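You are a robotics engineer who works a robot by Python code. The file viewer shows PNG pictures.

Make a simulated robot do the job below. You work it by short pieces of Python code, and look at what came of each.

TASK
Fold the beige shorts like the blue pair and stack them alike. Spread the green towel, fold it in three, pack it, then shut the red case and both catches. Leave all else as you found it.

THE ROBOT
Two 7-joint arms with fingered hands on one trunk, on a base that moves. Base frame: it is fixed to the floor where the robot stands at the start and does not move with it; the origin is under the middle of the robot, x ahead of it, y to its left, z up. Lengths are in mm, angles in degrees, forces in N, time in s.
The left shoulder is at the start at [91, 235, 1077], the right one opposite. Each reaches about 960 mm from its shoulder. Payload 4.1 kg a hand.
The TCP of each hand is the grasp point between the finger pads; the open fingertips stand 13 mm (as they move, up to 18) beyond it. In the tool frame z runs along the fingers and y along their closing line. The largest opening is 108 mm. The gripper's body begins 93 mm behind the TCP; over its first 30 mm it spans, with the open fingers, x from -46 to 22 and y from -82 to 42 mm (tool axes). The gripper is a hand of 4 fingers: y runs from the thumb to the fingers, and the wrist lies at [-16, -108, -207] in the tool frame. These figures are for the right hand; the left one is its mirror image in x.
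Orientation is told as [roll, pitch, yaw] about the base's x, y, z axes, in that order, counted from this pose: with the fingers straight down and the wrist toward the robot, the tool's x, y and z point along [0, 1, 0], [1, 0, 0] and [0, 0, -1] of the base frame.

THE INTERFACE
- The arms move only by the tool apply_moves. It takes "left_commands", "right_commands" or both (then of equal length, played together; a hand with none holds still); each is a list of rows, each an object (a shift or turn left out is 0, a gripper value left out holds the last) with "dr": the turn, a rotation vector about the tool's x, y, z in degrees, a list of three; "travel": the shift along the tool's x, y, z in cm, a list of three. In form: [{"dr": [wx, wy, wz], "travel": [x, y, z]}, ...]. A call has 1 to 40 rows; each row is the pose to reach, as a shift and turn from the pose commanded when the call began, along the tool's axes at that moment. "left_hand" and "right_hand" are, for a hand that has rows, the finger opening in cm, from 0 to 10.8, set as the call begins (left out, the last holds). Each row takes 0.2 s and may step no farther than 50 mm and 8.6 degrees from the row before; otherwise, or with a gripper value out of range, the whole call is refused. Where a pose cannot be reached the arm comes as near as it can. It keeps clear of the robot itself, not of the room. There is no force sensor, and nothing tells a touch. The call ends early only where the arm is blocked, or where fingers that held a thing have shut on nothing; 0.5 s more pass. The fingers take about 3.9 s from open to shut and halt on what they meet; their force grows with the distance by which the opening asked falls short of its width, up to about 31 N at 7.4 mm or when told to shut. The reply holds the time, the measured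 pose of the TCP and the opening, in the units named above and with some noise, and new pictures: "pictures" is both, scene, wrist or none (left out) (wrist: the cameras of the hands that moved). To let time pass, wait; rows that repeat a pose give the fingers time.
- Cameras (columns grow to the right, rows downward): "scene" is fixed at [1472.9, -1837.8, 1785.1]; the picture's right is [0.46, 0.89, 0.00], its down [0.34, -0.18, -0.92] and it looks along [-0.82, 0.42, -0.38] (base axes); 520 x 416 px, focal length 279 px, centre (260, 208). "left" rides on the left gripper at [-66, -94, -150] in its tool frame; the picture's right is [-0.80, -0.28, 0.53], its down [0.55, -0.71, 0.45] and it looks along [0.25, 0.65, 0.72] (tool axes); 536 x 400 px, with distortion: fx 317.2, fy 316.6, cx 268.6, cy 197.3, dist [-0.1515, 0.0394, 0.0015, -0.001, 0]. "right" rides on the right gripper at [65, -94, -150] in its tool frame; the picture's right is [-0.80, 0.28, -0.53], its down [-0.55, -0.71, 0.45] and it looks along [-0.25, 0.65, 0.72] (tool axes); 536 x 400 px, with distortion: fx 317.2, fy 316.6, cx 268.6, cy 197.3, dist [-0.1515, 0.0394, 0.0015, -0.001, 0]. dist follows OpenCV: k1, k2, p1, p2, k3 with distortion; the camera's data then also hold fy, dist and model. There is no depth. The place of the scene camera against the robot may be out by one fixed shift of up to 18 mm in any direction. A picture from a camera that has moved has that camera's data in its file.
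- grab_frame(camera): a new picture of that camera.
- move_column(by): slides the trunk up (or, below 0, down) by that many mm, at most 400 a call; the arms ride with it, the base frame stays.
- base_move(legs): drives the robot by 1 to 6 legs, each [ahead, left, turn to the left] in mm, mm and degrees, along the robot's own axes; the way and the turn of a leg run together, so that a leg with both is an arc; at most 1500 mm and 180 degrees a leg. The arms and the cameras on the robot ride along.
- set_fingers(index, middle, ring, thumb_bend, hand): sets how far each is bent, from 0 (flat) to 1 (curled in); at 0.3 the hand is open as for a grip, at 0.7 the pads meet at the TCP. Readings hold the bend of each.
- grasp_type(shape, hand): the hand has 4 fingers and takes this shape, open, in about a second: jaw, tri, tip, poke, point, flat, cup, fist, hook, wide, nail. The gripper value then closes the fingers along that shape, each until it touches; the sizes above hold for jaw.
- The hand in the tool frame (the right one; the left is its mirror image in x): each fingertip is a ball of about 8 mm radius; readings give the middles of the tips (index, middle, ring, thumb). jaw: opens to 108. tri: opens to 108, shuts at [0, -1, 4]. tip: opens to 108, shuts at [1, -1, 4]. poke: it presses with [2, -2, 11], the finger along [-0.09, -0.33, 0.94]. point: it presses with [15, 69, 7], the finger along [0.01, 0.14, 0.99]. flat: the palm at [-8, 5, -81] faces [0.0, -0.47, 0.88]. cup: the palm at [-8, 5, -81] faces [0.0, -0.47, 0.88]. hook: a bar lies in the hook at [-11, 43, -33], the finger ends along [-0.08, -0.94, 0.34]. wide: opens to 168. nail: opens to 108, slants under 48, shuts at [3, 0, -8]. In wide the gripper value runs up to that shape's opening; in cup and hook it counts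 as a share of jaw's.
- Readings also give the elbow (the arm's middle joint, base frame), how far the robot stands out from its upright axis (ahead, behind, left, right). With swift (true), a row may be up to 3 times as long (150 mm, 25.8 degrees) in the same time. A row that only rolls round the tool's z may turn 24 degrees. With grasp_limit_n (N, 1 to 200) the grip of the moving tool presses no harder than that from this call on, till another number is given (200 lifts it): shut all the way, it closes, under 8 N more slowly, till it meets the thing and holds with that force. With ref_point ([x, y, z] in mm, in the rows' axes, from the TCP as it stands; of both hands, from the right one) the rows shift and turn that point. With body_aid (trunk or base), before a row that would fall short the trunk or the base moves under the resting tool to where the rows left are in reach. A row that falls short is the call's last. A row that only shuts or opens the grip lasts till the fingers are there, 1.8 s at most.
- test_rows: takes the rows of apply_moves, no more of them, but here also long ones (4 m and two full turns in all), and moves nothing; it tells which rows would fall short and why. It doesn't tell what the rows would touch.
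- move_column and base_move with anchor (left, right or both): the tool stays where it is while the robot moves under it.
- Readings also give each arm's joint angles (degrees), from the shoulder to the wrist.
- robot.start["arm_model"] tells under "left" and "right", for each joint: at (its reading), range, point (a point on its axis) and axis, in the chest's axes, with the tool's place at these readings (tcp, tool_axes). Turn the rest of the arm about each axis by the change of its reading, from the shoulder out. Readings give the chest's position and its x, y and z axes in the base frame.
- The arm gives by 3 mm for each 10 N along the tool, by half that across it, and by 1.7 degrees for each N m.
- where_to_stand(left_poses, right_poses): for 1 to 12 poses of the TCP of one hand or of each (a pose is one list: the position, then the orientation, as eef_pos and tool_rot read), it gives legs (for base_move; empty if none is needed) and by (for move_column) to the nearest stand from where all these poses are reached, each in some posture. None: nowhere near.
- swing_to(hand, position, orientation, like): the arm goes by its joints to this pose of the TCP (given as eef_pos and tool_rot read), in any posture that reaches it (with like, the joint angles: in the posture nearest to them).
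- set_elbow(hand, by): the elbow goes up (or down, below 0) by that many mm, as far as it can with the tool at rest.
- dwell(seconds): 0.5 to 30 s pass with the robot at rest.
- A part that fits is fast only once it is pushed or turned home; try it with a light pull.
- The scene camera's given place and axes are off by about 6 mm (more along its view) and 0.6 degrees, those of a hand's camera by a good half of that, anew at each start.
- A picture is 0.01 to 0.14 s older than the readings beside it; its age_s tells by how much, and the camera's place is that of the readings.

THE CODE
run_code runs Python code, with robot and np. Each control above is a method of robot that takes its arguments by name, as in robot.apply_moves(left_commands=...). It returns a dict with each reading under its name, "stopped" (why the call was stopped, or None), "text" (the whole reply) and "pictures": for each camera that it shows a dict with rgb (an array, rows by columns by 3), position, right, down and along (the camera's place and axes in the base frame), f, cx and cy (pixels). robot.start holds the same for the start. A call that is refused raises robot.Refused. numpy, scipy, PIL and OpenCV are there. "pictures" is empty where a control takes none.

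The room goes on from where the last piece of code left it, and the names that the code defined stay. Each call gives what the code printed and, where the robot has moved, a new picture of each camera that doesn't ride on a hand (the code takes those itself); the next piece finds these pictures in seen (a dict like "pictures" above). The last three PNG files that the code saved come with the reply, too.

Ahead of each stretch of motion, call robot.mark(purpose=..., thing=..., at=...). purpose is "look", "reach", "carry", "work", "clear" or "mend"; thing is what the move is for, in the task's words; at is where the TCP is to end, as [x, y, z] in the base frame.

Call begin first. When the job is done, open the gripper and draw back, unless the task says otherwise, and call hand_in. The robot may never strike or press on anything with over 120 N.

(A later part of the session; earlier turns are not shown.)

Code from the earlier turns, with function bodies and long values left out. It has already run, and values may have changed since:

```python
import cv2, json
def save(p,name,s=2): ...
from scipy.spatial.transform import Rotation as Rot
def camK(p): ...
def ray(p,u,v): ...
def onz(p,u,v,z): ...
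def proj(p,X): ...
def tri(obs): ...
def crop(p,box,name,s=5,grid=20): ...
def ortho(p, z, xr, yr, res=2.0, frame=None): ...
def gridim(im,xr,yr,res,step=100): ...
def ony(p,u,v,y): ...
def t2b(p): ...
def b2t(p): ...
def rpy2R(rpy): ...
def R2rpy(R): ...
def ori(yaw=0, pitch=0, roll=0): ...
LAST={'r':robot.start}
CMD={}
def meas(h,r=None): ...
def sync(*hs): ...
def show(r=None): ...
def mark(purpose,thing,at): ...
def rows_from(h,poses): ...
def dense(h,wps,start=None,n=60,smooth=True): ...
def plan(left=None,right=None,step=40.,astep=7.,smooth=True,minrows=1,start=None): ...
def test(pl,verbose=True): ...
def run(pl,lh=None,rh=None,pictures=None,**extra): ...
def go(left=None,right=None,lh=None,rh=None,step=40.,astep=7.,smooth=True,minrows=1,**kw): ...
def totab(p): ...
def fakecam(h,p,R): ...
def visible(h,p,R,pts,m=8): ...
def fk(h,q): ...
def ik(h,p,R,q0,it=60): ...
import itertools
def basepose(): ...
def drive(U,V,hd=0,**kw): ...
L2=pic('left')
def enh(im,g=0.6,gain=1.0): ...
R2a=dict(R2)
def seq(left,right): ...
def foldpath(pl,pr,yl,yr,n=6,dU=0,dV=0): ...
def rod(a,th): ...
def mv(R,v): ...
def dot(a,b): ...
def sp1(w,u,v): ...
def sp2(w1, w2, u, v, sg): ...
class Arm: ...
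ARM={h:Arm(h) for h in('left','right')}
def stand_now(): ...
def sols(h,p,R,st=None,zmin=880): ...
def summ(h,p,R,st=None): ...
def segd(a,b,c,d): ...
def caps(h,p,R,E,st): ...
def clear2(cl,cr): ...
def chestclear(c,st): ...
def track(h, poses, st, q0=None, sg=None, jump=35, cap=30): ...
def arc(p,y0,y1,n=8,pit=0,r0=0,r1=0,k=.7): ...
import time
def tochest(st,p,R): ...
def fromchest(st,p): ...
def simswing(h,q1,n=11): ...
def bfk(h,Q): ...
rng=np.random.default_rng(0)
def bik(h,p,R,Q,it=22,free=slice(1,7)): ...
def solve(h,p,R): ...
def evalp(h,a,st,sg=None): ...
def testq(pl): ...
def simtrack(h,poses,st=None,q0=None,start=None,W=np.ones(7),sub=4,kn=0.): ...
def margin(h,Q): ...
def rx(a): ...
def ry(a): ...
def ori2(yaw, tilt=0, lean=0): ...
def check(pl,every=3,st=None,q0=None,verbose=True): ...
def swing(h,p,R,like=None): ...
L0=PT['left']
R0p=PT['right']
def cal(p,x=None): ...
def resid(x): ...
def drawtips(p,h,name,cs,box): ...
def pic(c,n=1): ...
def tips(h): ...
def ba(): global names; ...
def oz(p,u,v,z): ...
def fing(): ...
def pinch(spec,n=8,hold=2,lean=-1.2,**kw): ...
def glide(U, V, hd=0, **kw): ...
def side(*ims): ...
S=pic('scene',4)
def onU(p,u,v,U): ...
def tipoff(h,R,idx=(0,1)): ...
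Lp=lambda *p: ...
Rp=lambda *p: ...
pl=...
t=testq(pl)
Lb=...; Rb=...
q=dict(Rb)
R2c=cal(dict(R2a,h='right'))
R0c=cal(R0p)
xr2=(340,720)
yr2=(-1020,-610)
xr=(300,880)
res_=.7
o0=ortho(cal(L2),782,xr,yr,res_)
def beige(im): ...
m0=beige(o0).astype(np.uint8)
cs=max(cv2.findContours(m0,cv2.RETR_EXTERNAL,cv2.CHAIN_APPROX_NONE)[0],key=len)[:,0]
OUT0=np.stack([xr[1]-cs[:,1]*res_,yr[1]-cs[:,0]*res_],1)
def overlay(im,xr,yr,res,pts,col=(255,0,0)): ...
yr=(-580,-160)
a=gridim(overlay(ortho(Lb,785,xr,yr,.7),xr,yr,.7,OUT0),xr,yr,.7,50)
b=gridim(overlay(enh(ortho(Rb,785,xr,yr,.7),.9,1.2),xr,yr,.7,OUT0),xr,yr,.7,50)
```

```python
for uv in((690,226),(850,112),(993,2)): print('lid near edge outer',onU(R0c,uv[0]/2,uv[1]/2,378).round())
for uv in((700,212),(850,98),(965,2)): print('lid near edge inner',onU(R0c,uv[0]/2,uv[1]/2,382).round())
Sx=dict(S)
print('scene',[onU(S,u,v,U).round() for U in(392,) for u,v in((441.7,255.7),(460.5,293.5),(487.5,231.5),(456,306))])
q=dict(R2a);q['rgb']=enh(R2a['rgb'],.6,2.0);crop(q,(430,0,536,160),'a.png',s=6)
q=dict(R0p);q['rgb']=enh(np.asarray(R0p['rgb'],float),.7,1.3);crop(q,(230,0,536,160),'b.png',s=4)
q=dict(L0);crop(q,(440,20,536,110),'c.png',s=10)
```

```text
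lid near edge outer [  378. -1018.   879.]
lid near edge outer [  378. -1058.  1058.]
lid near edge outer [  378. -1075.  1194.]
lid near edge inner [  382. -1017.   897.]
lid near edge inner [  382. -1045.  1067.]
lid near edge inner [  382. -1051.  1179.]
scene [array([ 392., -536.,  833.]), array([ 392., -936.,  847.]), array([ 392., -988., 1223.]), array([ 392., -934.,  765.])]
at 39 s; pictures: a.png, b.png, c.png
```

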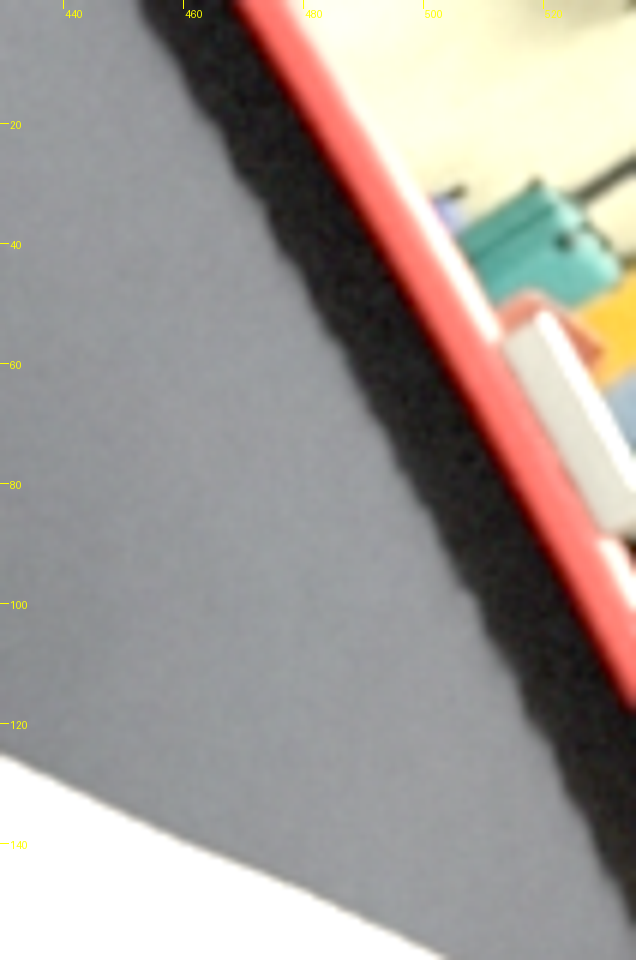

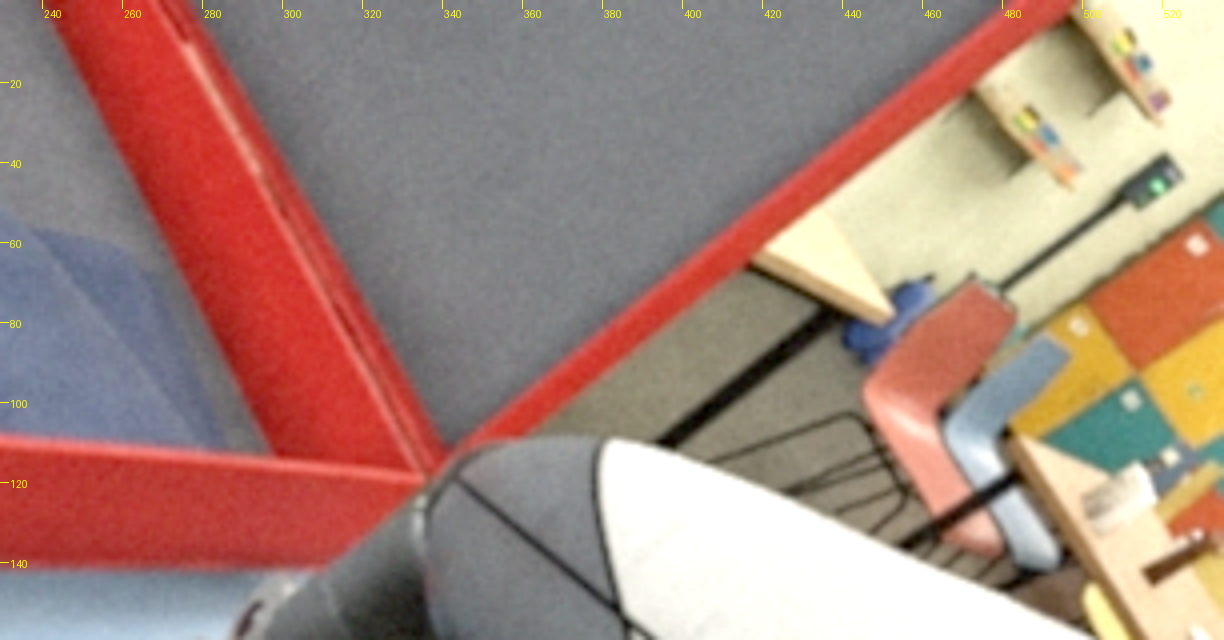

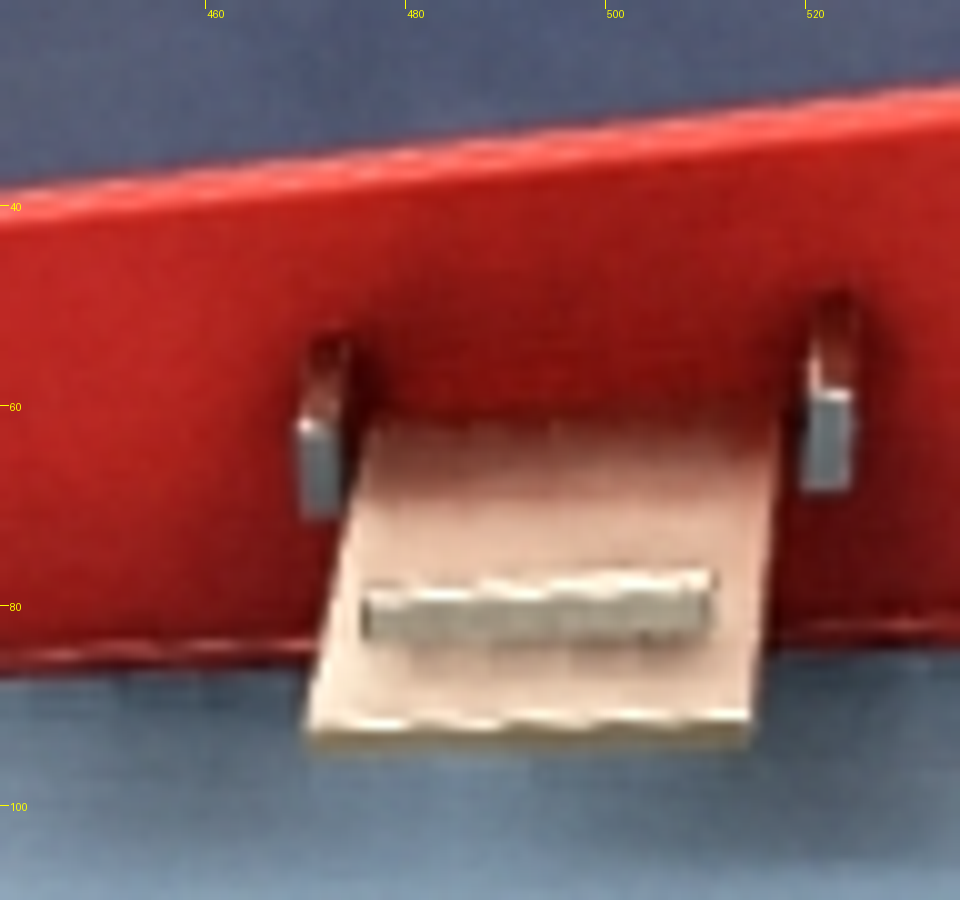

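```python
CA=np.radians(-1.4)  # case turn in the table frame
CR=Rot.from_euler('z',CA).as_matrix(); C0=np.array([365,-644.5,0.])
def c2t(p): return C0+CR.T@np.array(p,float)
def t2c(p): return (np.array(p,float)-C0)@CR.T
print(t2c([939.5,-630.7,864]),t2c([374,-942,863]),t2c([918,-987,863]),t2c([633,-996,863]))
LIDA=[98.]
def boxd(q,lo,hi): return np.linalg.norm(np.maximum(np.maximum(np.array(lo)-q,q-np.array(hi)),0),axis=-1)
def envd(X):
    q=t2c(X); a=np.radians(LIDA[0]); r=q-[0,-360,863]
    l=np.stack([r[...,0],r[...,1]*np.cos(a)+r[...,2]*np.sin(a),-r[...,1]*np.sin(a)+r[...,2]*np.cos(a)],-1)
    dl=boxd(l,[0,0,0],[577,372,28])
    dw=np.minimum.reduce([boxd(q,[0,-6,780],[577,0,863]),boxd(q,[0,-360,780],[577,-352,863]),boxd(q,[0,-360,780],[6,0,863]),boxd(q,[571,-360,780],[577,0,863])])
    dt=boxd(X,[300,-1060,750],[1025,280,780])
    return dl,dw,dt
def envcheck(h,poses,Q,st):
    _,_,pts,_=bfk(h,Q);best=[1e9]*3;arg=[None]*3
    for i,(p,R) in enumerate(poses):
        E=fromchest(st,pts[i,3]);k=fromchest(st,pts[i,4]);c=caps(h,p,R,E,st);c[1]=(E,k,50);c.insert(2,(k,fromchest(st,pts[i,5]),45))
        for j,(a,b,r) in enumerate(c):
            if j==4: continue
            d=envd(a+(b-a)*np.linspace(0,1,8)[:,None])
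            for m in range(3):
                if d[m].min()-r<best[m]: best[m]=d[m].min()-r;arg[m]=(i,['upper','fore','fore2','palm','fing','cam'][j])
    return ' '.join('%s %.0f%s'%(n,b,a) for n,b,a in zip(('lid','wall','table'),best,arg))
_check=check
def check(pl,st=None,q0=None,**k):
    st=st or stand_now();qe=_check(pl,st=st,q0=q0,**k)
    for h in pl:
        Q,E,er=simtrack(h,pl[h],st,q0=(q0 or {}).get(h));print('   ',h,envcheck(h,pl[h],Q,st))
    return qe
def shifted(ps,d): return (ps[0]+np.array(d,float),ps[1])
Rl=ori2(-5,6);Rr=ori2(5,-6)
print(Rl[:,2],Rr[:,2],tipoff('left',Rl)[1].round(1),tipoff('right',Rr)[1].round(1))
st1=(-80,-461,0,1058);d=(-102,0,0)
p1=plan([((570,-272,870),Rl),((547,-272,798),Rl),((547,-272,1130),Rl)],[((530,-470,870),Rr),((547,-462,798),Rr),((547,-462,1130),Rr)],start={h:shifted(CMD[h],d) for h in CMD},smooth=False)
q1=check(p1,st=st1)
for Vb in(-620,-700,-780):
    print('== Vb',Vb)
    st2=(-80,Vb,0,1058);d=(0,Vb+461,0)
    L=[((660,-695,1120),Rl),((680,-695,1050),Rl),((540,-698,925),ry(6)@Rl),((420,-701,815),ry(12)@Rl)]
    p2=plan(L,[(np.array(p)+[5,-190,0],R@Rl.T@Rr) for p,R in L],start={h:shifted(p1[h][-1],d) for h in p1})
    check(p2,st=st2,q0=q1)
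```

```text
[ 5.7466567e+02 -2.4040579e-01  8.6400000e+02] [   1.72874041 -297.63108281  863.        ] [ 544.46690283 -355.90875477  863.        ] [ 259.33208864 -357.9428974   863.        ]
[ 0.00911026  0.1041307  -0.9945219 ] [ 0.00911026 -0.1041307  -0.9945219 ] [[ 36.2 -10.3  -4.8]
 [ 38.9   5.8  -2.8]
 [ 40.2  24.2   3. ]
 [-38.2   7.4  -2.5]] [[ 35.8  11.6  -4.7]
 [ 37.7  -6.9  -3.1]
 [ 41.  -23.4   1.1]
 [-37.8  -7.8  -2.1]]
left rows 13 err 0 margin 17 (j4 row 6) qend [127, 69, -100, 114, 91, -70, 64] elbow end [ 216.   -6. 1319.] min elbow z 1166 elbow V range -6.0 11.0 chest 287
right rows 13 err 0 margin 18 (j6 row 12) qend [108, 40, -61, 80, -105, 97, -126] elbow end [ 350. -772. 1243.] min elbow z 1076 elbow V range -824.0 -772.0 chest 279
arm-arm clearance -18 at row 4
    left lid 635(3, 'cam') wall 282(3, 'cam') table 87(3, 'palm')
    right lid 157(0, 'upper') wall 130(3, 'palm') table 87(3, 'palm')
== Vb -620
left rows 19 err 0 margin 23 (j4 row 18) qend [112, 25, -107, 121, 71, -65, 117] elbow end [ 368. -405. 1221.] min elbow z 1221 elbow V range -434.0 -194.0 chest 235
right rows 19 err 0 margin 11 (j7 row 7) qend [67, 78, -66, 121, -111, 73, -126] elbow end [  206. -1183.  1097.] min elbow z 1097 elbow V range -1183.0 -960.0 chest 267
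arm-arm clearance -18 at row 0
    left lid 216(18, 'cam') wall 26(18, 'palm') table 92(18, 'palm')
    right lid -50(8, 'fore') wall 27(18, 'palm') table 92(18, 'palm')
== Vb -700
left rows 17 err 0 margin 14 (j4 row 16) qend [108, 37, -109, 130, 64, -66, 115] elbow end [ 364. -402. 1216.] min elbow z 1216 elbow V range -438.0 -275.0 chest 239
right rows 17 err 0 margin 18 (j7 row 5) qend [73, 66, -68, 121, -114, 80, -115] elbow end [  274. -1213.  1084.] min elbow z 1084 elbow V range -1213.0 -1036.0 chest 248
arm-arm clearance -18 at row 0
    left lid 216(16, 'cam') wall 26(16, 'palm') table 92(16, 'palm')
    right lid -50(6, 'fore') wall 27(16, 'palm') table 92(16, 'palm')
== Vb -780
left rows 15 err 0 margin 7 (j4 row 14) qend [105, 50, -111, 137, 58, -66, 110] elbow end [ 341. -397. 1207.] min elbow z 1207 elbow V range -453.0 -355.0 chest 239
right rows 15 err 0 margin 20 (j6 row 0) qend [78, 53, -70, 118, -115, 86, -106] elbow end [  332. -1224.  1077.] min elbow z 1077 elbow V range -1224.0 -1107.0 chest 244
arm-arm clearance -18 at row 0
    left lid 216(14, 'cam') wall 26(14, 'palm') table 92(14, 'palm')
    right lid -45(5, 'fore') wall 27(14, 'palm') table 92(14, 'palm')
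at 39 s; pictures: none, as the robot has not moved
```

```python
Rl=ori2(-5,-6);Rr=ori2(5,6)
print(tipoff('left',Rl)[1].round(1),tipoff('right',Rr)[1].round(1))
Lw=[((660,-695,1120),Rl),((680,-695,1050),Rl),((540,-698,925),ry(6)@Rl),((420,-701,815),ry(12)@Rl)]
Rw=[(np.array(p)+[5,-190,0],R@Rl.T@Rr) for p,R in Lw]
for Ub,Vb,z in((-80,-461,1058),(-80,-560,1058),(-160,-560,1058),(-160,-660,1058)):
    st1=(Ub,-461,0,z);st2=(Ub,Vb,0,z)
    Q0,E0,mg=sols('right',(547,-462,798),Rr,st1);k=np.where((Q0[:,5]>0)&(Q0[:,6]<0)&(Q0[:,1]<110))[0]
    print('==',Ub,Vb,z)
    for i in k[::4]:
        pa=plan(right=[((547,-462,1130),Rr)],start={'right':((547,-462,798),Rr)},step=80)['right'];Qa,Ea,era=simtrack('right',pa,st1,q0=Q0[i])
        pb=plan(right=Rw,start={'right':shifted((np.array([547,-462,1130.]),Rr),(0,Vb+461,0))},step=50)['right'];Qb,Eb,erb=simtrack('right',pb,st2,q0=Qa[-1])
        print(Q0[i].round().astype(int).tolist(),E0[i].round(),'err %.0f'%max(era.max(),erb.max()),'m %.0f'%margin('right',np.r_[Qa,Qb]),envcheck('right',pb,Qb,st2),Eb[-1].round())
```

```text
[[ 36.2 -11.2  -3.2]
 [ 38.8   5.   -4.6]
 [ 40.2  24.2  -2.8]
 [-38.2   6.8  -3.3]] [[ 35.8  12.4  -2.8]
 [ 37.7  -6.1  -5.1]
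 [ 41.  -23.1  -4.5]
 [-37.8  -7.2  -3. ]]
== -80 -461 1058
[56, 29, -40, 101, -144, 90, -125] [ 336. -809.  900.] err 19 m 0 lid -16(12, 'fore2') wall 26(17, 'palm') table 89(17, 'palm') [   71. -1072.  1113.]
[72, 39, -63, 99, -131, 77, -108] [ 363. -833. 1010.] err 21 m 0 lid -18(11, 'fore2') wall 26(17, 'palm') table 89(17, 'palm') [   71. -1073.  1110.]
[88, 41, -85, 98, -123, 63, -97] [ 373. -818. 1106.] err 28 m 0 lid -16(11, 'fore2') wall 26(17, 'palm') table 89(17, 'palm') [   72. -1072.  1117.]
[104, 38, -106, 97, -116, 48, -86] [ 369. -772. 1192.] err 30 m 0 lid -17(11, 'fore2') wall 26(17, 'palm') table 89(17, 'palm') [   73. -1071.  1120.]
[120, 28, -129, 96, -110, 30, -72] [ 347. -684. 1268.] err 36 m 0 lid -16(11, 'fore2') wall 26(17, 'palm') table 89(17, 'palm') [   72. -1071.  1119.]
== -80 -560 1058
[56, 29, -40, 101, -144, 90, -125] [ 336. -809.  900.] err 0 m 0 lid -50(9, 'fore') wall 26(15, 'palm') table 89(15, 'palm') [  121. -1145.   948.]
[72, 39, -63, 99, -131, 77, -108] [ 363. -833. 1010.] err 0 m 3 lid -50(8, 'fore') wall 26(15, 'palm') table 89(15, 'palm') [  122. -1162.  1070.]
[88, 41, -85, 98, -123, 63, -97] [ 373. -818. 1106.] err 0 m 4 lid -50(8, 'fore') wall 26(15, 'palm') table 89(15, 'palm') [  132. -1152.  1136.]
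[104, 38, -106, 97, -116, 48, -86] [ 369. -772. 1192.] err 0 m 1 lid -42(8, 'fore') wall 26(15, 'palm') table 89(15, 'palm') [  142. -1138.  1178.]
[120, 28, -129, 96, -110, 30, -72] [ 347. -684. 1268.] err 0 m 0 lid -38(8, 'fore') wall 26(15, 'palm') table 89(15, 'palm') [  145. -1134.  1190.]
== -160 -560 1058
[56, 22, -30, 84, -149, 86, -139] [ 261. -766.  887.] err 30 m 0 lid -24(9, 'fore2') wall 26(15, 'palm') table 89(15, 'palm') [  102. -1138.  1068.]
[72, 34, -60, 82, -130, 71, -121] [ 291. -806. 1001.] err 29 m 1 lid -23(10, 'fore2') wall 26(15, 'palm') table 89(15, 'palm') [  102. -1138.  1068.]
[88, 37, -85, 80, -116, 55, -111] [ 301. -794. 1098.] err 35 m 1 lid -24(9, 'fore2') wall 26(15, 'palm') table 89(15, 'palm') [  102. -1137.  1073.]
[104, 34, -112, 79, -102, 39, -103] [ 297. -746. 1183.] err 21 m 1 lid -25(9, 'fore2') wall 26(15, 'palm') table 89(15, 'palm') [  101. -1138.  1055.]
[120, 21, -144, 79, -75, 14, -104] [ 272. -646. 1252.] err 23 m 0 lid -26(9, 'fore2') wall 26(15, 'palm') table 89(15, 'palm') [  108. -1130.  1121.]
== -160 -660 1058
[56, 22, -30, 84, -149, 86, -139] [ 261. -766.  887.] err 0 m 0 lid -49(7, 'fore') wall 26(13, 'palm') table 89(13, 'palm') [  162. -1200.  1060.]
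[72, 34, -60, 82, -130, 71, -121] [ 291. -806. 1001.] err 0 m 0 lid -48(7, 'fore') wall 26(13, 'palm') table 89(13, 'palm') [  163. -1199.  1072.]
[88, 37, -85, 80, -116, 55, -111] [ 301. -794. 1098.] err 0 m 0 lid -45(7, 'fore2') wall 26(13, 'palm') table 89(13, 'palm') [  167. -1193.  1113.]
[104, 34, -112, 79, -102, 39, -103] [ 297. -746. 1183.] err 0 m 0 lid -43(7, 'fore2') wall 26(13, 'palm') table 89(13, 'palm') [  169. -1188.  1133.]
[120, 21, -144, 79, -75, 14, -104] [ 272. -646. 1252.] err 0 m 0 lid -43(7, 'fore2') wall 26(13, 'palm') table 89(13, 'palm') [  170. -1187.  1135.]
at 39 s; pictures: none, as the robot has not moved
```

```python
def caps2(h,p,R,pts,axs,st):
    sg=1 if h=='right' else -1
    S=fromchest(st,pts[1]);E=fromchest(st,pts[3]);W=fromchest(st,pts[5])
    F=fromchest(st,pts[4]+axs[4]*((pts[5]-pts[4])@axs[4]))
    return [(S,E,55),(E,F,45),(F,W,45),(W,p+R@[-12*sg,-20,-110],48),(p+R@[-12*sg,0,-100],p+R@[-10*sg,0,-30],42),(p+R@[65*sg,-94,-150],p+R@[65*sg,-94,-170],30)]
NM=['upper','fore','wrist','palm','fing','cam']
def check(pl,st=None,q0=None,verbose=True):
    st=st or stand_now();S={};n=len(next(iter(pl.values())));C={};info={}
    for h in('left','right'):
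        if h in pl: S[h]=(pl[h],)+simtrack(h,pl[h],st,q0=(q0 or {}).get(h))
        else:
            q=np.array((q0 or {}).get(h,LAST['r'][h+'_joint angles']),float);p,R,pts,_=fk(h,q);Rb=Rot.from_euler('z',st[2],degrees=True).as_matrix()
            S[h]=([(fromchest(st,p),Rb@R)]*n,np.array([q]*n),np.array([fromchest(st,pts[3])]*n),np.zeros(n))
        _,_,pts,axs=bfk(h,S[h][1]);C[h]=[caps2(h,*S[h][0][i],pts[i],axs[i],st) for i in range(n)]
    cl=[(min((segd(a,b,c,d)-r1-r2,NM[i],NM[j]) for i,(a,b,r1) in enumerate(A) for j,(c,d,r2) in enumerate(B)),k) for k,(A,B) in enumerate(zip(C['left'],C['right'])) if k%2==0 or k==n-1]
    cl=min(cl);info['arms']=cl[0][0];txt=[]
    for h in pl:
        ps,Q,E,er=S[h];A=ARM[h];mg=np.minimum(Q-A.rg[:,0],A.rg[:,1]-Q);i,j=np.unravel_index(mg.argmin(),mg.shape)
        best=[(1e9,0,'')]*3
        for k,c in enumerate(C[h]):
            for jj,(a,b,r) in enumerate(c):
                d=envd(a+(b-a)*np.linspace(0,1,10)[:,None])
                for m in range(3):
                    if jj==4 and m>0: continue
                    best[m]=min(best[m],(d[m].min()-r,k,NM[jj]))
        ch=min(chestclear(c,st) for c in C[h][::2])
        info[h]=dict(err=er.max(),m=mg.min(),lid=best[0][0],wall=best[1][0],table=best[2][0],chest=ch,q=Q[-1])
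        txt.append('%s n%d err %.0f margin %.0f(j%d r%d) qend %s elb %s chest %.0f '%(h,n,er.max(),mg.min(),j+1,i,Q[-1].round().astype(int).tolist(),E[-1].round().astype(int).tolist(),ch)+' '.join('%s %.0f(r%d %s)'%((nm,)+b) for nm,b in zip(('lid','wall','table'),best)))
    txt.append('arms %.0f %s-%s r%d'%(cl[0]+(cl[1],)))
    if verbose: print('\n'.join(txt))
    INFO.update(info);INFO['txt']='\n'.join(txt)
    return {h:S[h][1][-1] for h in S}
INFO={}
def laypath(Rl,Rr,pit,roll=0,yawr=0):
    pts=[(650,-695,1120),(680,-695,1050),(550,-698,935),(470,-700,865),(420,-701,815)];ps=[pit,pit,pit*.8,pit*.35,6]
    Lw=[(np.array(p),ry(a)@Rl) for p,a in zip(pts,ps)]
    Rw=[(np.array(p)+[5,-190,0],rx(roll)@ry(a)@Rot.from_euler('z',yawr,degrees=True).as_matrix()@Rr) for p,a in zip(pts,ps)]
    return Lw,Rw
d=(-102,0,0);st1=(-80,-461,0,1058)
for pit in(-35,-50):
  p1=plan([((570,-272,870),Rl),((547,-272,798),Rl),((560,-272,1130),ry(pit)@Rl)],[((530,-470,870),Rr),((547,-462,798),Rr),((560,-462,1130),ry(pit)@Rr)],start={h:shifted(CMD[h],d) for h in CMD},smooth=False)
  q1=check(p1,st=st1)
  for Ub,Vb in((-80,-560),(-80,-650),(-130,-650),(-130,-750)):
    for roll,yawr in((0,0),(-6,-5)):
        print('== ',pit,Ub,Vb,roll,yawr)
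        st2=(Ub,Vb,0,1058);d2=(Ub+80,Vb+461,0)
        p2=plan(*laypath(Rl,Rr,pit,roll,yawr),start={h:shifted(p1[h][-1],d2) for h in p1})
        check(p2,st=st2,q0=q1)
```

```text
left n13 err 0 margin 10(j4 r10) qend [109, 82, -96, 134, 34, -58, 96] elb [189, 72, 1239] chest 245 lid 667(r3 cam) wall 316(r3 cam) table 92(r3 palm)
right n13 err 0 margin 30(j5 r12) qend [102, 50, -60, 111, -134, 84, -102] elb [337, -841, 1216] chest 248 lid 137(r2 upper) wall 114(r3 palm) table 92(r3 palm)
arms 49 cam-cam r4
==  -35 -80 -560 0 0
left n21 err 0 margin 11(j4 r0) qend [95, 23, -93, 120, 54, -78, 122] elb [393, -327, 1114] chest 182 lid 249(r20 cam) wall 19(r20 palm) table 96(r20 palm)
right n21 err 0 margin 22(j4 r17) qend [62, 94, -71, 118, -103, 47, -136] elb [116, -1158, 1132] chest 252 lid -36(r10 fore) wall 26(r20 palm) table 96(r20 palm)
arms 49 cam-cam r0
==  -35 -80 -560 -6 -5
left n21 err 0 margin 11(j4 r0) qend [95, 23, -93, 120, 54, -78, 122] elb [393, -327, 1114] chest 182 lid 249(r20 cam) wall 19(r20 palm) table 96(r20 palm)
right n21 err 0 margin 18(j4 r17) qend [65, 91, -70, 122, -112, 58, -123] elb [137, -1152, 1129] chest 252 lid -19(r10 fore) wall 27(r20 palm) table 98(r20 palm)
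arms 24 cam-cam r20
==  -35 -80 -650 0 0
left n19 err 0 margin 12(j4 r0) qend [93, 37, -96, 131, 50, -75, 121] elb [382, -328, 1124] chest 181 lid 249(r18 cam) wall 19(r18 palm) table 96(r18 palm)
right n19 err 0 margin 16(j4 r15) qend [67, 82, -69, 124, -113, 58, -117] elb [188, -1222, 1107] chest 252 lid -45(r7 fore) wall 26(r18 palm) table 96(r18 palm)
arms 49 cam-cam r0
==  -35 -80 -650 -6 -5
left n19 err 0 margin 12(j4 r0) qend [93, 37, -96, 131, 50, -75, 121] elb [382, -328, 1124] chest 181 lid 249(r18 cam) wall 19(r18 palm) table 96(r18 palm)
right n19 err 0 margin 14(j4 r15) qend [70, 78, -70, 126, -118, 70, -109] elb [216, -1206, 1105] chest 236 lid -41(r9 fore) wall 27(r18 palm) table 98(r18 palm)
arms 24 cam-cam r18
==  -35 -130 -650 0 0
left n19 err 0 margin 13(j4 r0) qend [94, 37, -97, 123, 52, -70, 114] elb [331, -326, 1127] chest 228 lid 249(r18 cam) wall 19(r18 palm) table 96(r18 palm)
right n19 err 0 margin 25(j4 r15) qend [68, 78, -69, 114, -110, 58, -124] elb [163, -1209, 1097] chest 263 lid -45(r8 fore) wall 26(r18 palm) table 96(r18 palm)
arms 49 cam-cam r0
==  -35 -130 -650 -6 -5
left n19 err 0 margin 13(j4 r0) qend [94, 37, -97, 123, 52, -70, 114] elb [331, -326, 1127] chest 228 lid 249(r18 cam) wall 19(r18 palm) table 96(r18 palm)
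right n19 err 0 margin 23(j5 r12) qend [71, 74, -70, 116, -116, 69, -115] elb [185, -1194, 1098] chest 263 lid -33(r9 fore) wall 27(r18 palm) table 98(r18 palm)
arms 24 cam-cam r18
==  -35 -130 -750 0 0
left n17 err 0 margin 12(j4 r15) qend [92, 52, -101, 131, 48, -64, 110] elb [293, -333, 1141] chest 227 lid 249(r16 cam) wall 19(r16 palm) table 96(r16 palm)
right n17 err 0 margin 21(j5 r10) qend [72, 63, -69, 115, -117, 68, -110] elb [237, -1250, 1075] chest 271 lid -45(r5 fore) wall 26(r16 palm) table 96(r16 palm)
arms 49 cam-cam r0
==  -35 -130 -750 -6 -5
left n17 err 0 margin 12(j4 r15) qend [92, 52, -101, 131, 48, -64, 110] elb [293, -333, 1141] chest 227 lid 249(r16 cam) wall 19(r16 palm) table 96(r16 palm)
right n17 err 0 margin 19(j5 r10) qend [75, 59, -70, 115, -120, 79, -104] elb [258, -1226, 1077] chest 265 lid -45(r6 fore) wall 27(r16 palm) table 98(r16 palm)
arms 24 cam-cam r16
left n13 err 0 margin 7(j4 r10) qend [99, 82, -94, 136, 7, -63, 106] elb [198, 83, 1204] chest 239 lid 667(r3 cam) wall 316(r3 cam) table 92(r3 palm)
right n13 err 0 margin 11(j5 r12) qend [100, 50, -63, 121, -153, 87, -95] elb [341, -843, 1205] chest 225 lid 137(r2 upper) wall 114(r3 palm) table 92(r3 palm)
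arms 49 cam-cam r6
==  -50 -80 -560 0 0
left n22 err 0 margin 8(j4 r0) qend [86, 22, -85, 119, 51, -87, 115] elb [394, -317, 1053] chest 170 lid 249(r21 cam) wall 19(r21 palm) table 96(r21 palm)
right n22 err 0 margin 1(j5 r14) qend [70, 94, -81, 118, -102, 44, -135] elb [119, -1154, 1146] chest 230 lid -10(r21 fore) wall 26(r21 palm) table 96(r21 palm)
arms 49 cam-cam r0
==  -50 -80 -560 -6 -5
left n22 err 0 margin 8(j4 r0) qend [86, 22, -85, 119, 51, -87, 115] elb [394, -317, 1053] chest 170 lid 249(r21 cam) wall 19(r21 palm) table 96(r21 palm)
right n22 err 0 margin 0(j5 r14) qend [72, 91, -78, 122, -112, 56, -122] elb [140, -1148, 1143] chest 230 lid -2(r10 fore) wall 27(r21 palm) table 98(r21 palm)
arms 24 cam-cam r21
==  -50 -80 -650 0 0
left n20 err 0 margin 9(j4 r0) qend [85, 36, -88, 131, 49, -83, 116] elb [382, -318, 1076] chest 170 lid 249(r19 cam) wall 19(r19 palm) table 96(r19 palm)
right n20 err 0 margin 1(j5 r12) qend [74, 83, -78, 124, -112, 55, -115] elb [192, -1217, 1129] chest 234 lid -36(r8 fore) wall 26(r19 palm) table 96(r19 palm)
arms 49 cam-cam r0
==  -50 -80 -650 -6 -5
left n20 err 0 margin 9(j4 r0) qend [85, 36, -88, 131, 49, -83, 116] elb [382, -318, 1076] chest 170 lid 249(r19 cam) wall 19(r19 palm) table 96(r19 palm)
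right n20 err 0 margin 1(j5 r12) qend [75, 78, -76, 126, -117, 68, -107] elb [218, -1203, 1122] chest 223 lid -35(r8 fore) wall 27(r19 palm) table 98(r19 palm)
arms 24 cam-cam r19
==  -50 -130 -650 0 0
left n21 err 0 margin 10(j4 r0) qend [88, 37, -90, 123, 51, -76, 110] elb [332, -317, 1091] chest 217 lid 249(r20 cam) wall 19(r20 palm) table 96(r20 palm)
right n21 err 0 margin 2(j5 r13) qend [76, 78, -80, 114, -109, 53, -121] elb [166, -1204, 1123] chest 240 lid -25(r9 fore) wall 26(r20 palm) table 96(r20 palm)
arms 49 cam-cam r0
==  -50 -130 -650 -6 -5
left n21 err 0 margin 10(j4 r0) qend [88, 37, -90, 123, 51, -76, 110] elb [332, -317, 1091] chest 217 lid 249(r20 cam) wall 19(r20 palm) table 96(r20 palm)
right n21 err 0 margin 1(j5 r13) qend [76, 75, -77, 116, -115, 66, -113] elb [188, -1190, 1117] chest 240 lid -21(r9 fore) wall 27(r20 palm) table 98(r20 palm)
arms 24 cam-cam r20
==  -50 -130 -750 0 0
left n19 err 0 margin 11(j4 r16) qend [89, 52, -97, 131, 48, -67, 108] elb [292, -328, 1123] chest 216 lid 249(r18 cam) wall 19(r18 palm) table 96(r18 palm)
right n19 err 0 margin 1(j5 r11) qend [77, 64, -74, 115, -116, 65, -108] elb [239, -1247, 1096] chest 250 lid -45(r6 fore) wall 26(r18 palm) table 96(r18 palm)
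arms 49 cam-cam r0
==  -50 -130 -750 -6 -5
left n19 err 0 margin 11(j4 r16) qend [89, 52, -97, 131, 48, -67, 108] elb [292, -328, 1123] chest 216 lid 249(r18 cam) wall 19(r18 palm) table 96(r18 palm)
right n19 err 0 margin 0(j5 r7) qend [77, 59, -72, 115, -119, 77, -103] elb [259, -1224, 1088] chest 249 lid -45(r6 fore) wall 27(r18 palm) table 98(r18 palm)
arms 24 cam-cam r18
at 39 s; pictures: none, as the robot has not moved
```

```python
t0=time.time();res=[]
def fullpath(pit,roll=0,yawr=0):
    Lw,Rw=laypath(Rl,Rr,pit,roll,yawr)
    L=[((560,-290,1060),ry(pit*.6)@Rl),((600,-480,1125),ry(pit)@Rl)]+Lw
    R_=[((560,-480,1060),ry(pit*.6)@Rr),((600,-670,1125),ry(pit)@Rr)]+Rw
    return plan(L,R_,start={'left':(np.array([547,-272,798.]),Rl),'right':(np.array([547,-462,798.]),Rr)},step=70,astep=14)
def postures(h,p,R,st,f,n=4):
    Q0,E0,mg=sols(h,p,R,st);k=np.where(f(Q0)&(mg>4))[0] if len(Q0) else []
    if len(k)==0: return []
    k=k[np.argsort(Q0[k,0])]
    return Q0[k[np.unique(np.linspace(0,len(k)-1,n).round().astype(int))]]
fA=lambda Q:(Q[:,5]>0)&(Q[:,6]<0)&(Q[:,1]<110)&(Q[:,4]<0)
fC=lambda Q:(Q[:,5]<0)&(Q[:,4]>0)&(Q[:,1]<110)
for pit in(-20,-35):
  pl=fullpath(pit)
  for Ub,Vb,hd,z in itertools.product((-60,-130),(-380,-461),(0,-15,-30),(1058,)):
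    st=(Ub,Vb,hd,z);bl=None
    for q in postures('right',(547,-462,798),Rr,st,fA,3):
        check({'right':pl['right']},st=st,q0={'right':q,'left':[0,90,0,30,0,0,0]},verbose=False);I=INFO['right']
        sc=min(I['lid']/2,I['m'],I['table']/2)-I['err']
        if bl is None or sc>bl[0]: bl=(round(sc),round(I['lid']),round(I['m']),round(I['err']),q.round().astype(int).tolist())
    res.append((pit,st,bl));print(res[-1])
print(time.time()-t0)
```

```text
(-20, (-60, -380, 0, 1058), (-29, 11, 0, 29, [48, 38, -33, 109, -141, 91, -129]))
(-20, (-60, -380, -15, 1058), (-32, 3, 0, 32, [56, 20, -38, 96, -144, 87, -138]))
(-20, (-60, -380, -30, 1058), (-40, 7, 0, 40, [128, 2, -138, 80, -47, 5, -135]))
(-20, (-60, -461, 0, 1058), (-10, -17, 0, 1, [92, 42, -90, 102, -122, 62, -91]))
(-20, (-60, -461, -15, 1058), (-53, -25, 0, 40, [132, 4, -139, 85, -84, 10, -85]))
(-20, (-60, -461, -30, 1058), (-33, -15, 0, 26, [60, -10, -37, 78, -157, 86, -148]))
(-20, (-130, -380, 0, 1058), (-33, 14, 0, 33, [120, 32, -141, 91, -102, 17, -85]))
(-20, (-130, -380, -15, 1058), (-42, 7, 0, 42, [52, 4, -18, 82, -160, 89, -160]))
(-20, (-130, -380, -30, 1058), (-73, 29, 0, 73, [92, 8, -82, 58, -105, 49, -137]))
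(-20, (-130, -461, 0, 1058), (-21, -15, 0, 13, [120, 24, -137, 85, -94, 21, -87]))
(-20, (-130, -461, -15, 1058), (-35, -15, 0, 27, [60, 3, -31, 76, -156, 84, -147]))
(-20, (-130, -461, -30, 1058), (-57, -31, 0, 42, [68, -15, -31, 57, -157, 75, -155]))
(-35, (-60, -380, 0, 1058), (-27, -6, 0, 24, [124, 33, -137, 107, -125, 26, -58]))
(-35, (-60, -380, -15, 1058), (-40, 46, 0, 40, [132, 8, -143, 92, -114, 7, -59]))
(-35, (-60, -380, -30, 1058), (-30, 11, 0, 30, [56, -4, -32, 83, -154, 87, -155]))
(-35, (-60, -461, 0, 1058), (-7, -15, 7, 0, [92, 42, -90, 102, -122, 62, -91]))
(-35, (-60, -461, -15, 1058), (-7, -15, 2, 0, [96, 23, -89, 87, -117, 56, -101]))
(-35, (-60, -461, -30, 1058), (-61, -22, 0, 50, [132, -7, -135, 74, -44, 9, -130]))
(-35, (-130, -380, 0, 1058), (-21, 10, 0, 21, [52, 35, -33, 95, -140, 84, -137]))
(-35, (-130, -380, -15, 1058), (-28, 38, 0, 28, [120, 15, -141, 77, -60, 10, -127]))
(-35, (-130, -380, -30, 1058), (-49, 28, 0, 49, [64, -8, -28, 63, -153, 77, -161]))
(-35, (-130, -461, 0, 1058), (-24, -15, 1, 17, [56, 25, -35, 91, -147, 87, -133]))
(-35, (-130, -461, -15, 1058), (-28, 43, 0, 28, [120, 8, -134, 70, -65, 18, -118]))
(-35, (-130, -461, -30, 1058), (-35, -18, 0, 26, [68, -15, -31, 57, -157, 75, -155]))
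4.681405067443848
at 39 s; pictures: none, as the robot has not moved
```

```python
t0=time.time()
fB=lambda Q:(Q[:,5]>0)&(Q[:,6]>0)&(Q[:,1]<110)
for pit in(-15,-35):
  Lw,Rw=laypath(Rl,Rr,pit)
  pl=plan(right=Rw[1:],start={'right':Rw[0]},step=50,astep=14)
  for Ub,Vb,hd,z in itertools.product((-60,-140),(-461,-560,-680),(0,),(1058,1200)):
    st=(Ub,Vb,hd,z);o=[]
    for nm,f in(('A',fA),('C',fC)):
      bl=None
      for q in postures('right',*Rw[0],st,f,6):
        check(pl,st=st,q0={'right':q,'left':[0,90,0,30,0,0,0]},verbose=False);I=INFO['right']
        sc=min(I['lid']/2,I['m'],I['table']/2,I['chest']/2)-I['err']
        if bl is None or sc>bl[0]: bl=(round(sc),round(I['lid']),round(I['m']),q.round().astype(int).tolist(),I['q'].round().astype(int).tolist())
      o.append((nm,bl))
    print(pit,st,*o,sep='\n     ')
print(time.time()-t0)
```

```text
-15
     (-60, -461, 0, 1058)
     ('A', None)
     ('C', (12, 37, 12, [60, 69, -17, 96, 69, -81, 27], [-2, 77, 2, 132, 67, -70, 38]))
-15
     (-60, -461, 0, 1200)
     ('A', None)
     ('C', (22, 43, 22, [88, 90, -91, 106, 70, -32, 49], [47, 94, -92, 122, 26, -24, 80]))
-15
     (-60, -560, 0, 1058)
     ('A', (-3, -5, 0, [136, 76, -137, 84, -56, 31, -167], [124, 87, -147, 121, -106, 25, -122]))
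     ('C', (4, 22, 4, [140, 76, -137, 106, 88, -28, 55], [111, 95, -142, 140, 37, -35, 87]))
-15
     (-60, -560, 0, 1200)
     ('A', (1, 2, 4, [124, 75, -137, 91, -77, 16, -149], [87, 80, -121, 117, -140, 28, -94]))
     ('C', (9, 19, 13, [44, 45, -8, 110, 43, -89, 30], [0, 41, -11, 130, 34, -84, 31]))
-15
     (-60, -680, 0, 1058)
     ('A', (1, 5, 1, [140, 63, -138, 88, -64, 28, -145], [124, 64, -138, 128, -125, 32, -77]))
     ('C', (-11, -21, 0, [144, 62, -142, 110, 76, -25, 81], [112, 75, -141, 144, 26, -43, 117]))
-15
     (-60, -680, 0, 1200)
     ('A', (-12, -25, 9, [132, 57, -141, 95, -99, 17, -108], [93, 61, -122, 124, -148, 43, -69]))
     ('C', (-20, -39, 12, [124, 66, -136, 114, 36, -29, 110], [86, 65, -134, 131, 5, -46, 128]))
-15
     (-140, -461, 0, 1058)
     ('A', None)
     ('C', (22, 43, 24, [72, 63, -30, 77, 68, -74, 20], [20, 81, -21, 120, 69, -63, 39]))
-15
     (-140, -461, 0, 1200)
     ('A', None)
     ('C', (22, 43, 33, [52, 55, -17, 86, 56, -71, 19], [9, 58, -15, 111, 51, -66, 27]))
-15
     (-140, -560, 0, 1058)
     ('A', (-12, -25, 3, [100, 70, -82, 64, -80, 51, -167], [83, 88, -95, 108, -96, 40, -140]))
     ('C', (16, 43, 16, [124, 69, -120, 88, 97, -33, 42], [104, 86, -130, 128, 49, -32, 81]))
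-15
     (-140, -560, 0, 1200)
     ('A', (1, 4, 3, [108, 69, -120, 74, -65, 22, -165], [91, 71, -125, 101, -121, 19, -108]))
     ('C', (18, 36, 25, [56, 54, -29, 94, 51, -70, 35], [17, 58, -31, 119, 42, -67, 46]))
-15
     (-140, -680, 0, 1058)
     ('A', (-3, -5, 1, [132, 55, -140, 72, -43, 26, -165], [125, 56, -145, 112, -109, 19, -92]))
     ('C', (3, 5, 6, [136, 53, -138, 92, 95, -22, 63], [111, 69, -136, 131, 37, -35, 109]))
-15
     (-140, -680, 0, 1200)
     ('A', (3, 6, 7, [120, 55, -133, 77, -74, 18, -139], [96, 56, -125, 108, -136, 31, -78]))
     ('C', (16, 33, 20, [56, 23, -10, 94, 24, -90, 25], [15, 19, -17, 119, 18, -95, 28]))
-35
     (-60, -461, 0, 1058)
     ('A', (-7, -15, 7, [64, 91, -44, 88, -93, 36, -165], [39, 105, -56, 111, -85, 37, -162]))
     ('C', (11, 38, 11, [60, 92, -46, 110, 56, -37, 51], [21, 106, -42, 133, 66, -37, 53]))
-35
     (-60, -461, 0, 1200)
     ('A', (-3, -7, 0, [116, 89, -125, 100, -154, 12, -88], [69, 92, -108, 105, -104, 16, -145]))
     ('C', (19, 43, 19, [32, 35, 14, 112, 37, -74, 7], [-1, 33, 10, 123, 41, -90, 9]))
-35
     (-60, -560, 0, 1058)
     ('A', (0, 0, 3, [144, 78, -143, 98, -114, 14, -111], [122, 89, -144, 121, -105, 27, -124]))
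     ('C', (-1, -3, 2, [52, 68, -22, 116, 44, -65, 48], [15, 79, -20, 141, 57, -71, 59]))
-35
     (-60, -560, 0, 1200)
     ('A', (-2, -5, 0, [100, 86, -100, 108, -147, 29, -96], [56, 85, -83, 116, -127, 36, -118]))
     ('C', (6, 13, 12, [36, 66, -27, 119, 27, -53, 56], [9, 70, -37, 131, 35, -60, 58]))
-35
     (-60, -680, 0, 1058)
     ('A', (3, 10, 3, [148, 60, -142, 105, -135, 24, -71], [129, 58, -144, 129, -131, 28, -67]))
     ('C', (-22, -44, 0, [120, 77, -116, 120, 27, -42, 104], [115, 73, -145, 143, 24, -41, 120]))
-35
     (-60, -680, 0, 1200)
     ('A', (-21, -41, 0, [92, 74, -83, 113, -148, 49, -95], [51, 69, -70, 122, -136, 58, -107]))
     ('C', (-4, -8, 10, [40, 36, -21, 121, 14, -76, 41], [9, 35, -29, 133, 21, -90, 46]))
-35
     (-140, -461, 0, 1058)
     ('A', None)
     ('C', (22, 43, 23, [56, 67, -23, 93, 55, -54, 28], [20, 81, -21, 120, 69, -64, 39]))
-35
     (-140, -461, 0, 1200)
     ('A', (-7, -14, 4, [108, 78, -122, 79, -126, 2, -112], [79, 82, -121, 92, -75, 11, -168]))
     ('C', (22, 43, 31, [40, 62, -22, 97, 43, -43, 32], [13, 69, -28, 112, 54, -55, 36]))
-35
     (-140, -560, 0, 1058)
     ('A', (-4, -7, 28, [116, 77, -112, 81, -95, 19, -142], [99, 86, -117, 107, -93, 33, -139]))
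     ('C', (13, 25, 15, [60, 60, -28, 100, 44, -61, 41], [29, 72, -29, 128, 59, -74, 53]))
-35
     (-140, -560, 0, 1200)
     ('A', (1, 4, 1, [100, 75, -102, 90, -141, 21, -101], [82, 75, -113, 101, -117, 24, -119]))
     ('C', (20, 40, 24, [44, 55, -28, 103, 30, -51, 44], [18, 61, -35, 119, 42, -64, 48]))
-35
     (-140, -680, 0, 1058)
     ('A', (6, 12, 6, [136, 57, -136, 86, -120, 18, -91], [122, 59, -141, 112, -108, 22, -96]))
     ('C', (-6, -13, 12, [64, 44, -28, 102, 30, -74, 44], [34, 48, -29, 131, 45, -96, 58]))
-35
     (-140, -680, 0, 1200)
     ('A', (-5, -9, 0, [120, 56, -126, 97, -158, 33, -61], [76, 64, -97, 107, -128, 43, -103]))
     ('C', (5, 10, 22, [48, 39, -28, 105, 17, -65, 45], [21, 41, -34, 121, 29, -83, 50]))
8.281346797943115
at 39 s; pictures: none, as the robot has not moved
```

```python
def swingsim(h,q1,st=None,q0=None,qo=None,n=17):
    st=st or stand_now();o='left' if h=='right' else 'right'
    q0=np.array(LAST['r'][h+'_joint angles'] if q0 is None else q0,float);qo=np.array(LAST['r'][o+'_joint angles'] if qo is None else qo,float)
    Rb=Rot.from_euler('z',st[2],degrees=True).as_matrix()
    Q=q0+(np.array(q1)-q0)*np.linspace(0,1,n)[:,None];p,R,pts,axs=bfk(h,Q);p=fromchest(st,p);R=Rb@R
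    po,Ro,ptso,axso=bfk(o,qo[None]);co=caps2(o,fromchest(st,po[0]),Rb@Ro[0],ptso[0],axso[0],st)
    C=[caps2(h,p[i],R[i],pts[i],axs[i],st) for i in range(n)]
    d=p[-1]-p[0];t=np.clip((p-p[0])@d/(d@d+1e-9),0,1);dev=np.linalg.norm(p-p[0]-t[:,None]*d,axis=1).max()
    env=np.min([[x.min()-r for x in envd(a+(b-a)*np.linspace(0,1,8)[:,None])] for c in C for a,b,r in c],0)
    return dict(dev=round(dev),len=round(np.linalg.norm(np.diff(p,axis=0),axis=1).sum()),zmin=round(p[:,2].min()),arms=round(min(clear2(c,co) for c in C)),env=env.round().tolist(),rot=round(np.degrees(Rot.from_matrix(R[0].T@R).magnitude().max())))
stp=(-120,-461,0,1058)
for tgt in(((560,-480,930),ry(-15)@Rr),((547,-470,880),Rr),((620,-500,960),ry(-35)@Rr)):
    print(tgt[0])
    for q in postures('right',*tgt,stp,fC,6): print('  ',q.round().astype(int).tolist(),swingsim('right',q,stp))
```

```text
(560, -480, 930)
   [56, 22, -40, 113, 19, -98, 59] {'dev': 377, 'len': 1078, 'zmin': 930, 'arms': 39, 'env': [158.0, 17.0, 50.0], 'rot': 174}
   [72, 41, -64, 116, 33, -84, 83] {'dev': 324, 'len': 906, 'zmin': 930, 'arms': 12, 'env': [132.0, 105.0, 136.0], 'rot': 172}
   [84, 47, -79, 117, 37, -75, 94] {'dev': 297, 'len': 820, 'zmin': 930, 'arms': -29, 'env': [132.0, 133.0, 136.0], 'rot': 169}
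   [100, 49, -100, 118, 39, -63, 107] {'dev': 267, 'len': 724, 'zmin': 930, 'arms': -52, 'env': [158.0, 133.0, 136.0], 'rot': 171}
   [112, 47, -115, 117, 38, -54, 118] {'dev': 247, 'len': 657, 'zmin': 930, 'arms': -19, 'env': [158.0, 133.0, 136.0], 'rot': 174}
   [128, 39, -138, 116, 32, -39, 139] {'dev': 222, 'len': 566, 'zmin': 927, 'arms': 25, 'env': [158.0, 133.0, 134.0], 'rot': 178}
(547, -470, 880)
   [60, 26, -45, 108, 36, -98, 66] {'dev': 362, 'len': 1089, 'zmin': 880, 'arms': 29, 'env': [158.0, 23.0, 80.0], 'rot': 179}
   [72, 38, -63, 110, 47, -85, 80] {'dev': 327, 'len': 966, 'zmin': 880, 'arms': 8, 'env': [145.0, 97.0, 87.0], 'rot': 178}
   [88, 45, -84, 112, 54, -69, 92] {'dev': 294, 'len': 848, 'zmin': 880, 'arms': -44, 'env': [151.0, 121.0, 87.0], 'rot': 173}
   [100, 45, -100, 112, 57, -58, 100] {'dev': 274, 'len': 772, 'zmin': 880, 'arms': -63, 'env': [158.0, 121.0, 87.0], 'rot': 168}
   [116, 41, -122, 112, 57, -41, 112] {'dev': 252, 'len': 676, 'zmin': 880, 'arms': -12, 'env': [158.0, 121.0, 87.0], 'rot': 174}
   [128, 33, -140, 111, 51, -24, 129] {'dev': 235, 'len': 592, 'zmin': 880, 'arms': 40, 'env': [158.0, 121.0, 87.0], 'rot': 179}
(620, -500, 960)
   [56, 30, -47, 109, 4, -78, 64] {'dev': 326, 'len': 931, 'zmin': 948, 'arms': 12, 'env': [149.0, 29.0, 65.0], 'rot': 175}
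   [68, 42, -65, 111, 9, -74, 83] {'dev': 287, 'len': 815, 'zmin': 947, 'arms': -12, 'env': [120.0, 88.0, 151.0], 'rot': 175}
   [84, 49, -87, 112, 12, -68, 102] {'dev': 251, 'len': 714, 'zmin': 945, 'arms': -45, 'env': [123.0, 116.0, 149.0], 'rot': 175}
   [96, 50, -103, 112, 13, -64, 115] {'dev': 229, 'len': 656, 'zmin': 944, 'arms': -37, 'env': [145.0, 118.0, 145.0], 'rot': 176}
   [112, 46, -124, 112, 12, -58, 133] {'dev': 207, 'len': 594, 'zmin': 939, 'arms': 7, 'env': [158.0, 121.0, 139.0], 'rot': 176}
   [124, 39, -141, 111, 9, -52, 151] {'dev': 197, 'len': 563, 'zmin': 930, 'arms': 41, 'env': [158.0, 132.0, 127.0], 'rot': 176}
at 39 s; pictures: none, as the robot has not moved
```

```python
stp=(-125,-461,0,1058)
# which C posture at the grip serves the whole carry?
pl=fullpath(-20)
for q in postures('right',(547,-462,798),Rr,stp,fC,7):
    check({'right':pl['right']},st=stp,q0={'right':q,'left':[0,90,0,30,0,0,0]},verbose=False);print(q.round().astype(int).tolist(),INFO['txt'].split('\n')[0])
d=np.array([stp[0]-22,0,0])
pL=plan(left=[((555,-272,870),Rl),((547,-272,798),Rl)]+[w for w in pl['left']],start={'left':shifted(CMD['left'],d)},step=70,astep=14)
check(pL,st=stp,q0={'right':[0,90,0,30,0,0,0]})
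```

```text
[56, 27, -53, 105, 31, -88, 69] right n17 err 0 margin 14(j6 r3) qend [13, 71, -7, 122, 65, -76, 35] elb [32, -1055, 938] chest 280 lid 43(r16 palm) wall 26(r16 palm) table 85(r0 upper)
[64, 34, -65, 106, 38, -81, 79] right n17 err 0 margin 21(j4 r16) qend [26, 91, -35, 123, 71, -52, 44] elb [30, -1075, 1071] chest 291 lid 43(r16 palm) wall 26(r16 palm) table 96(r16 palm)
[76, 39, -81, 107, 43, -70, 91] right n17 err 0 margin 20(j4 r16) qend [55, 98, -72, 124, 70, -40, 49] elb [41, -1066, 1134] chest 288 lid 43(r16 palm) wall 26(r16 palm) table 96(r16 palm)
[88, 41, -97, 108, 46, -60, 101] right n17 err 0 margin 20(j4 r16) qend [78, 99, -99, 124, 68, -35, 52] elb [49, -1058, 1161] chest 276 lid 43(r16 palm) wall 26(r16 palm) table 96(r16 palm)
[96, 40, -108, 108, 47, -52, 108] right n17 err 0 margin 20(j4 r16) qend [92, 98, -116, 124, 67, -31, 54] elb [55, -1052, 1178] chest 268 lid 43(r16 palm) wall 26(r16 palm) table 96(r16 palm)
[104, 38, -119, 108, 46, -44, 116] right n17 err 0 margin 13(j3 r16) qend [107, 96, -134, 123, 65, -27, 57] elb [64, -1043, 1200] chest 256 lid 43(r16 palm) wall 26(r16 palm) table 96(r16 palm)
[116, 31, -137, 106, 40, -30, 134] right n17 err 0 margin 0(j3 r8) qend [113, 94, -142, 123, 63, -24, 59] elb [69, -1038, 1211] chest 224 lid 43(r16 palm) wall 26(r16 palm) table 96(r16 palm)
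left n19 err 0 margin 24(j4 r4) qend [105, 10, -98, 98, 65, -65, 117] elb [329, -333, 1150] chest 227 lid 249(r18 cam) wall 19(r18 palm) table 96(r18 palm)
arms 259 fore-upper r18
at 39 s; pictures: none, as the robot has not moved
```

```python
tgt=((560,-475,900),Rr)
QT=postures('right',*tgt,stp,fC,9);print(QT.round())
q0=np.array(LAST['r']['right_joint angles']);qlow=simtrack('left',plan(left=[((550,-272,840),Rl)],start={'left':shifted(CMD['left'],d)})['left'],stp)[0][-1]
best=[]
for qo,nm in((None,'left high'),(qlow,'left low')):
  for qt in QT[2:6]:
    def cost(x):
        qm=(q0+qt)/2+x
        if margin('right',qm[None])<3: return 1e5,None
        a=swingsim('right',qm,stp,q0,qo,n=7);b=swingsim('right',qt,stp,qm,qo,n=7)
        pen=sum(10*max(0,45-s_['arms'])+10*max(0,50-min(s_['env']))+10*max(0,s_['dev']-170) for s_ in(a,b))
        return a['len']+b['len']+pen+1.0*np.abs(x).sum(),(a,b,qm)
    x=np.zeros(7);c,inf=cost(x);sg=20
    for it in range(70):
        y=x+rng.normal(0,sg,7)*(rng.random(7)<.5);c2,i2=cost(y)
        if c2<c: x,c,inf=y,c2,i2
        if it==40: sg=8
    best.append((c,nm,qt,inf));print(round(c),nm,qt.round(),inf[2].round(),inf[0],inf[1])
```

```text
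[[  60.   22.  -39.  104.   34. -101.   60.]
 [  68.   33.  -53.  106.   45.  -91.   72.]
 [  76.   40.  -64.  107.   51.  -82.   79.]
 [  84.   43.  -76.  108.   55.  -74.   85.]
 [  92.   45.  -86.  109.   58.  -66.   90.]
 [ 104.   46. -103.  109.   61.  -54.   97.]
 [ 112.   44. -114.  109.   63.  -46.  102.]
 [ 120.   40. -125.  109.   63.  -36.  108.]
 [ 128.   34. -138.  108.   60.  -24.  119.]]
660 left high [ 76.  40. -64. 107.  51. -82.  79.] [ 58.  63. -66. 111. -62.  19.  -0.] {'dev': 82, 'len': 200, 'zmin': 916, 'arms': 96, 'env': [90.0, 55.0, 107.0], 'rot': 175} {'dev': 146, 'len': 356, 'zmin': 900, 'arms': 64, 'env': [91.0, 55.0, 107.0], 'rot': 174}
662 left high [ 84.  43. -76. 108.  55. -74.  85.] [ 75.  48. -78.  86. -31.  23.  13.] {'dev': 112, 'len': 334, 'zmin': 931, 'arms': 69, 'env': [109.0, 65.0, 128.0], 'rot': 168} {'dev': 77, 'len': 245, 'zmin': 900, 'arms': 64, 'env': [109.0, 65.0, 107.0], 'rot': 154}
621 left high [ 92.  45. -86. 109.  58. -66.  90.] [ 56.  72. -67. 113. -28.  25. -16.] {'dev': 95, 'len': 280, 'zmin': 921, 'arms': 97, 'env': [92.0, 57.0, 115.0], 'rot': 172} {'dev': 83, 'len': 242, 'zmin': 900, 'arms': 64, 'env': [91.0, 57.0, 107.0], 'rot': 172}
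559 left high [ 104.   46. -103.  109.   61.  -54.   97.] [  93.   71. -102.  119.  -45.   18.   51.] {'dev': 74, 'len': 161, 'zmin': 918, 'arms': 97, 'env': [113.0, 84.0, 115.0], 'rot': 174} {'dev': 86, 'len': 268, 'zmin': 900, 'arms': 64, 'env': [116.0, 84.0, 107.0], 'rot': 144}
626 left low [ 76.  40. -64. 107.  51. -82.  79.] [  84.   68. -100.  116.  -28.   13.   -3.] {'dev': 120, 'len': 277, 'zmin': 903, 'arms': 115, 'env': [102.0, 55.0, 96.0], 'rot': 171} {'dev': 81, 'len': 262, 'zmin': 900, 'arms': 71, 'env': [97.0, 55.0, 96.0], 'rot': 170}
827 left low [ 84.  43. -76. 108.  55. -74.  85.] [ 72.  44. -62. 109. -31.  18.   9.] {'dev': 122, 'len': 382, 'zmin': 942, 'arms': 55, 'env': [120.0, 121.0, 144.0], 'rot': 169} {'dev': 104, 'len': 393, 'zmin': 900, 'arms': 53, 'env': [120.0, 121.0, 107.0], 'rot': 169}
566 left low [ 92.  45. -86. 109.  58. -66.  90.] [ 101.   64. -112.  109.  -30.   16.   -5.] {'dev': 96, 'len': 271, 'zmin': 918, 'arms': 93, 'env': [124.0, 99.0, 116.0], 'rot': 176} {'dev': 97, 'len': 226, 'zmin': 900, 'arms': 71, 'env': [123.0, 99.0, 107.0], 'rot': 177}
516 left low [ 104.   46. -103.  109.   61.  -54.   97.] [  98.   62. -112.  105.  -35.   14.   -6.] {'dev': 93, 'len': 273, 'zmin': 907, 'arms': 98, 'env': [118.0, 65.0, 97.0], 'rot': 173} {'dev': 71, 'len': 175, 'zmin': 900, 'arms': 71, 'env': [118.0, 65.0, 97.0], 'rot': 174}
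at 39 s; pictures: none, as the robot has not moved
```

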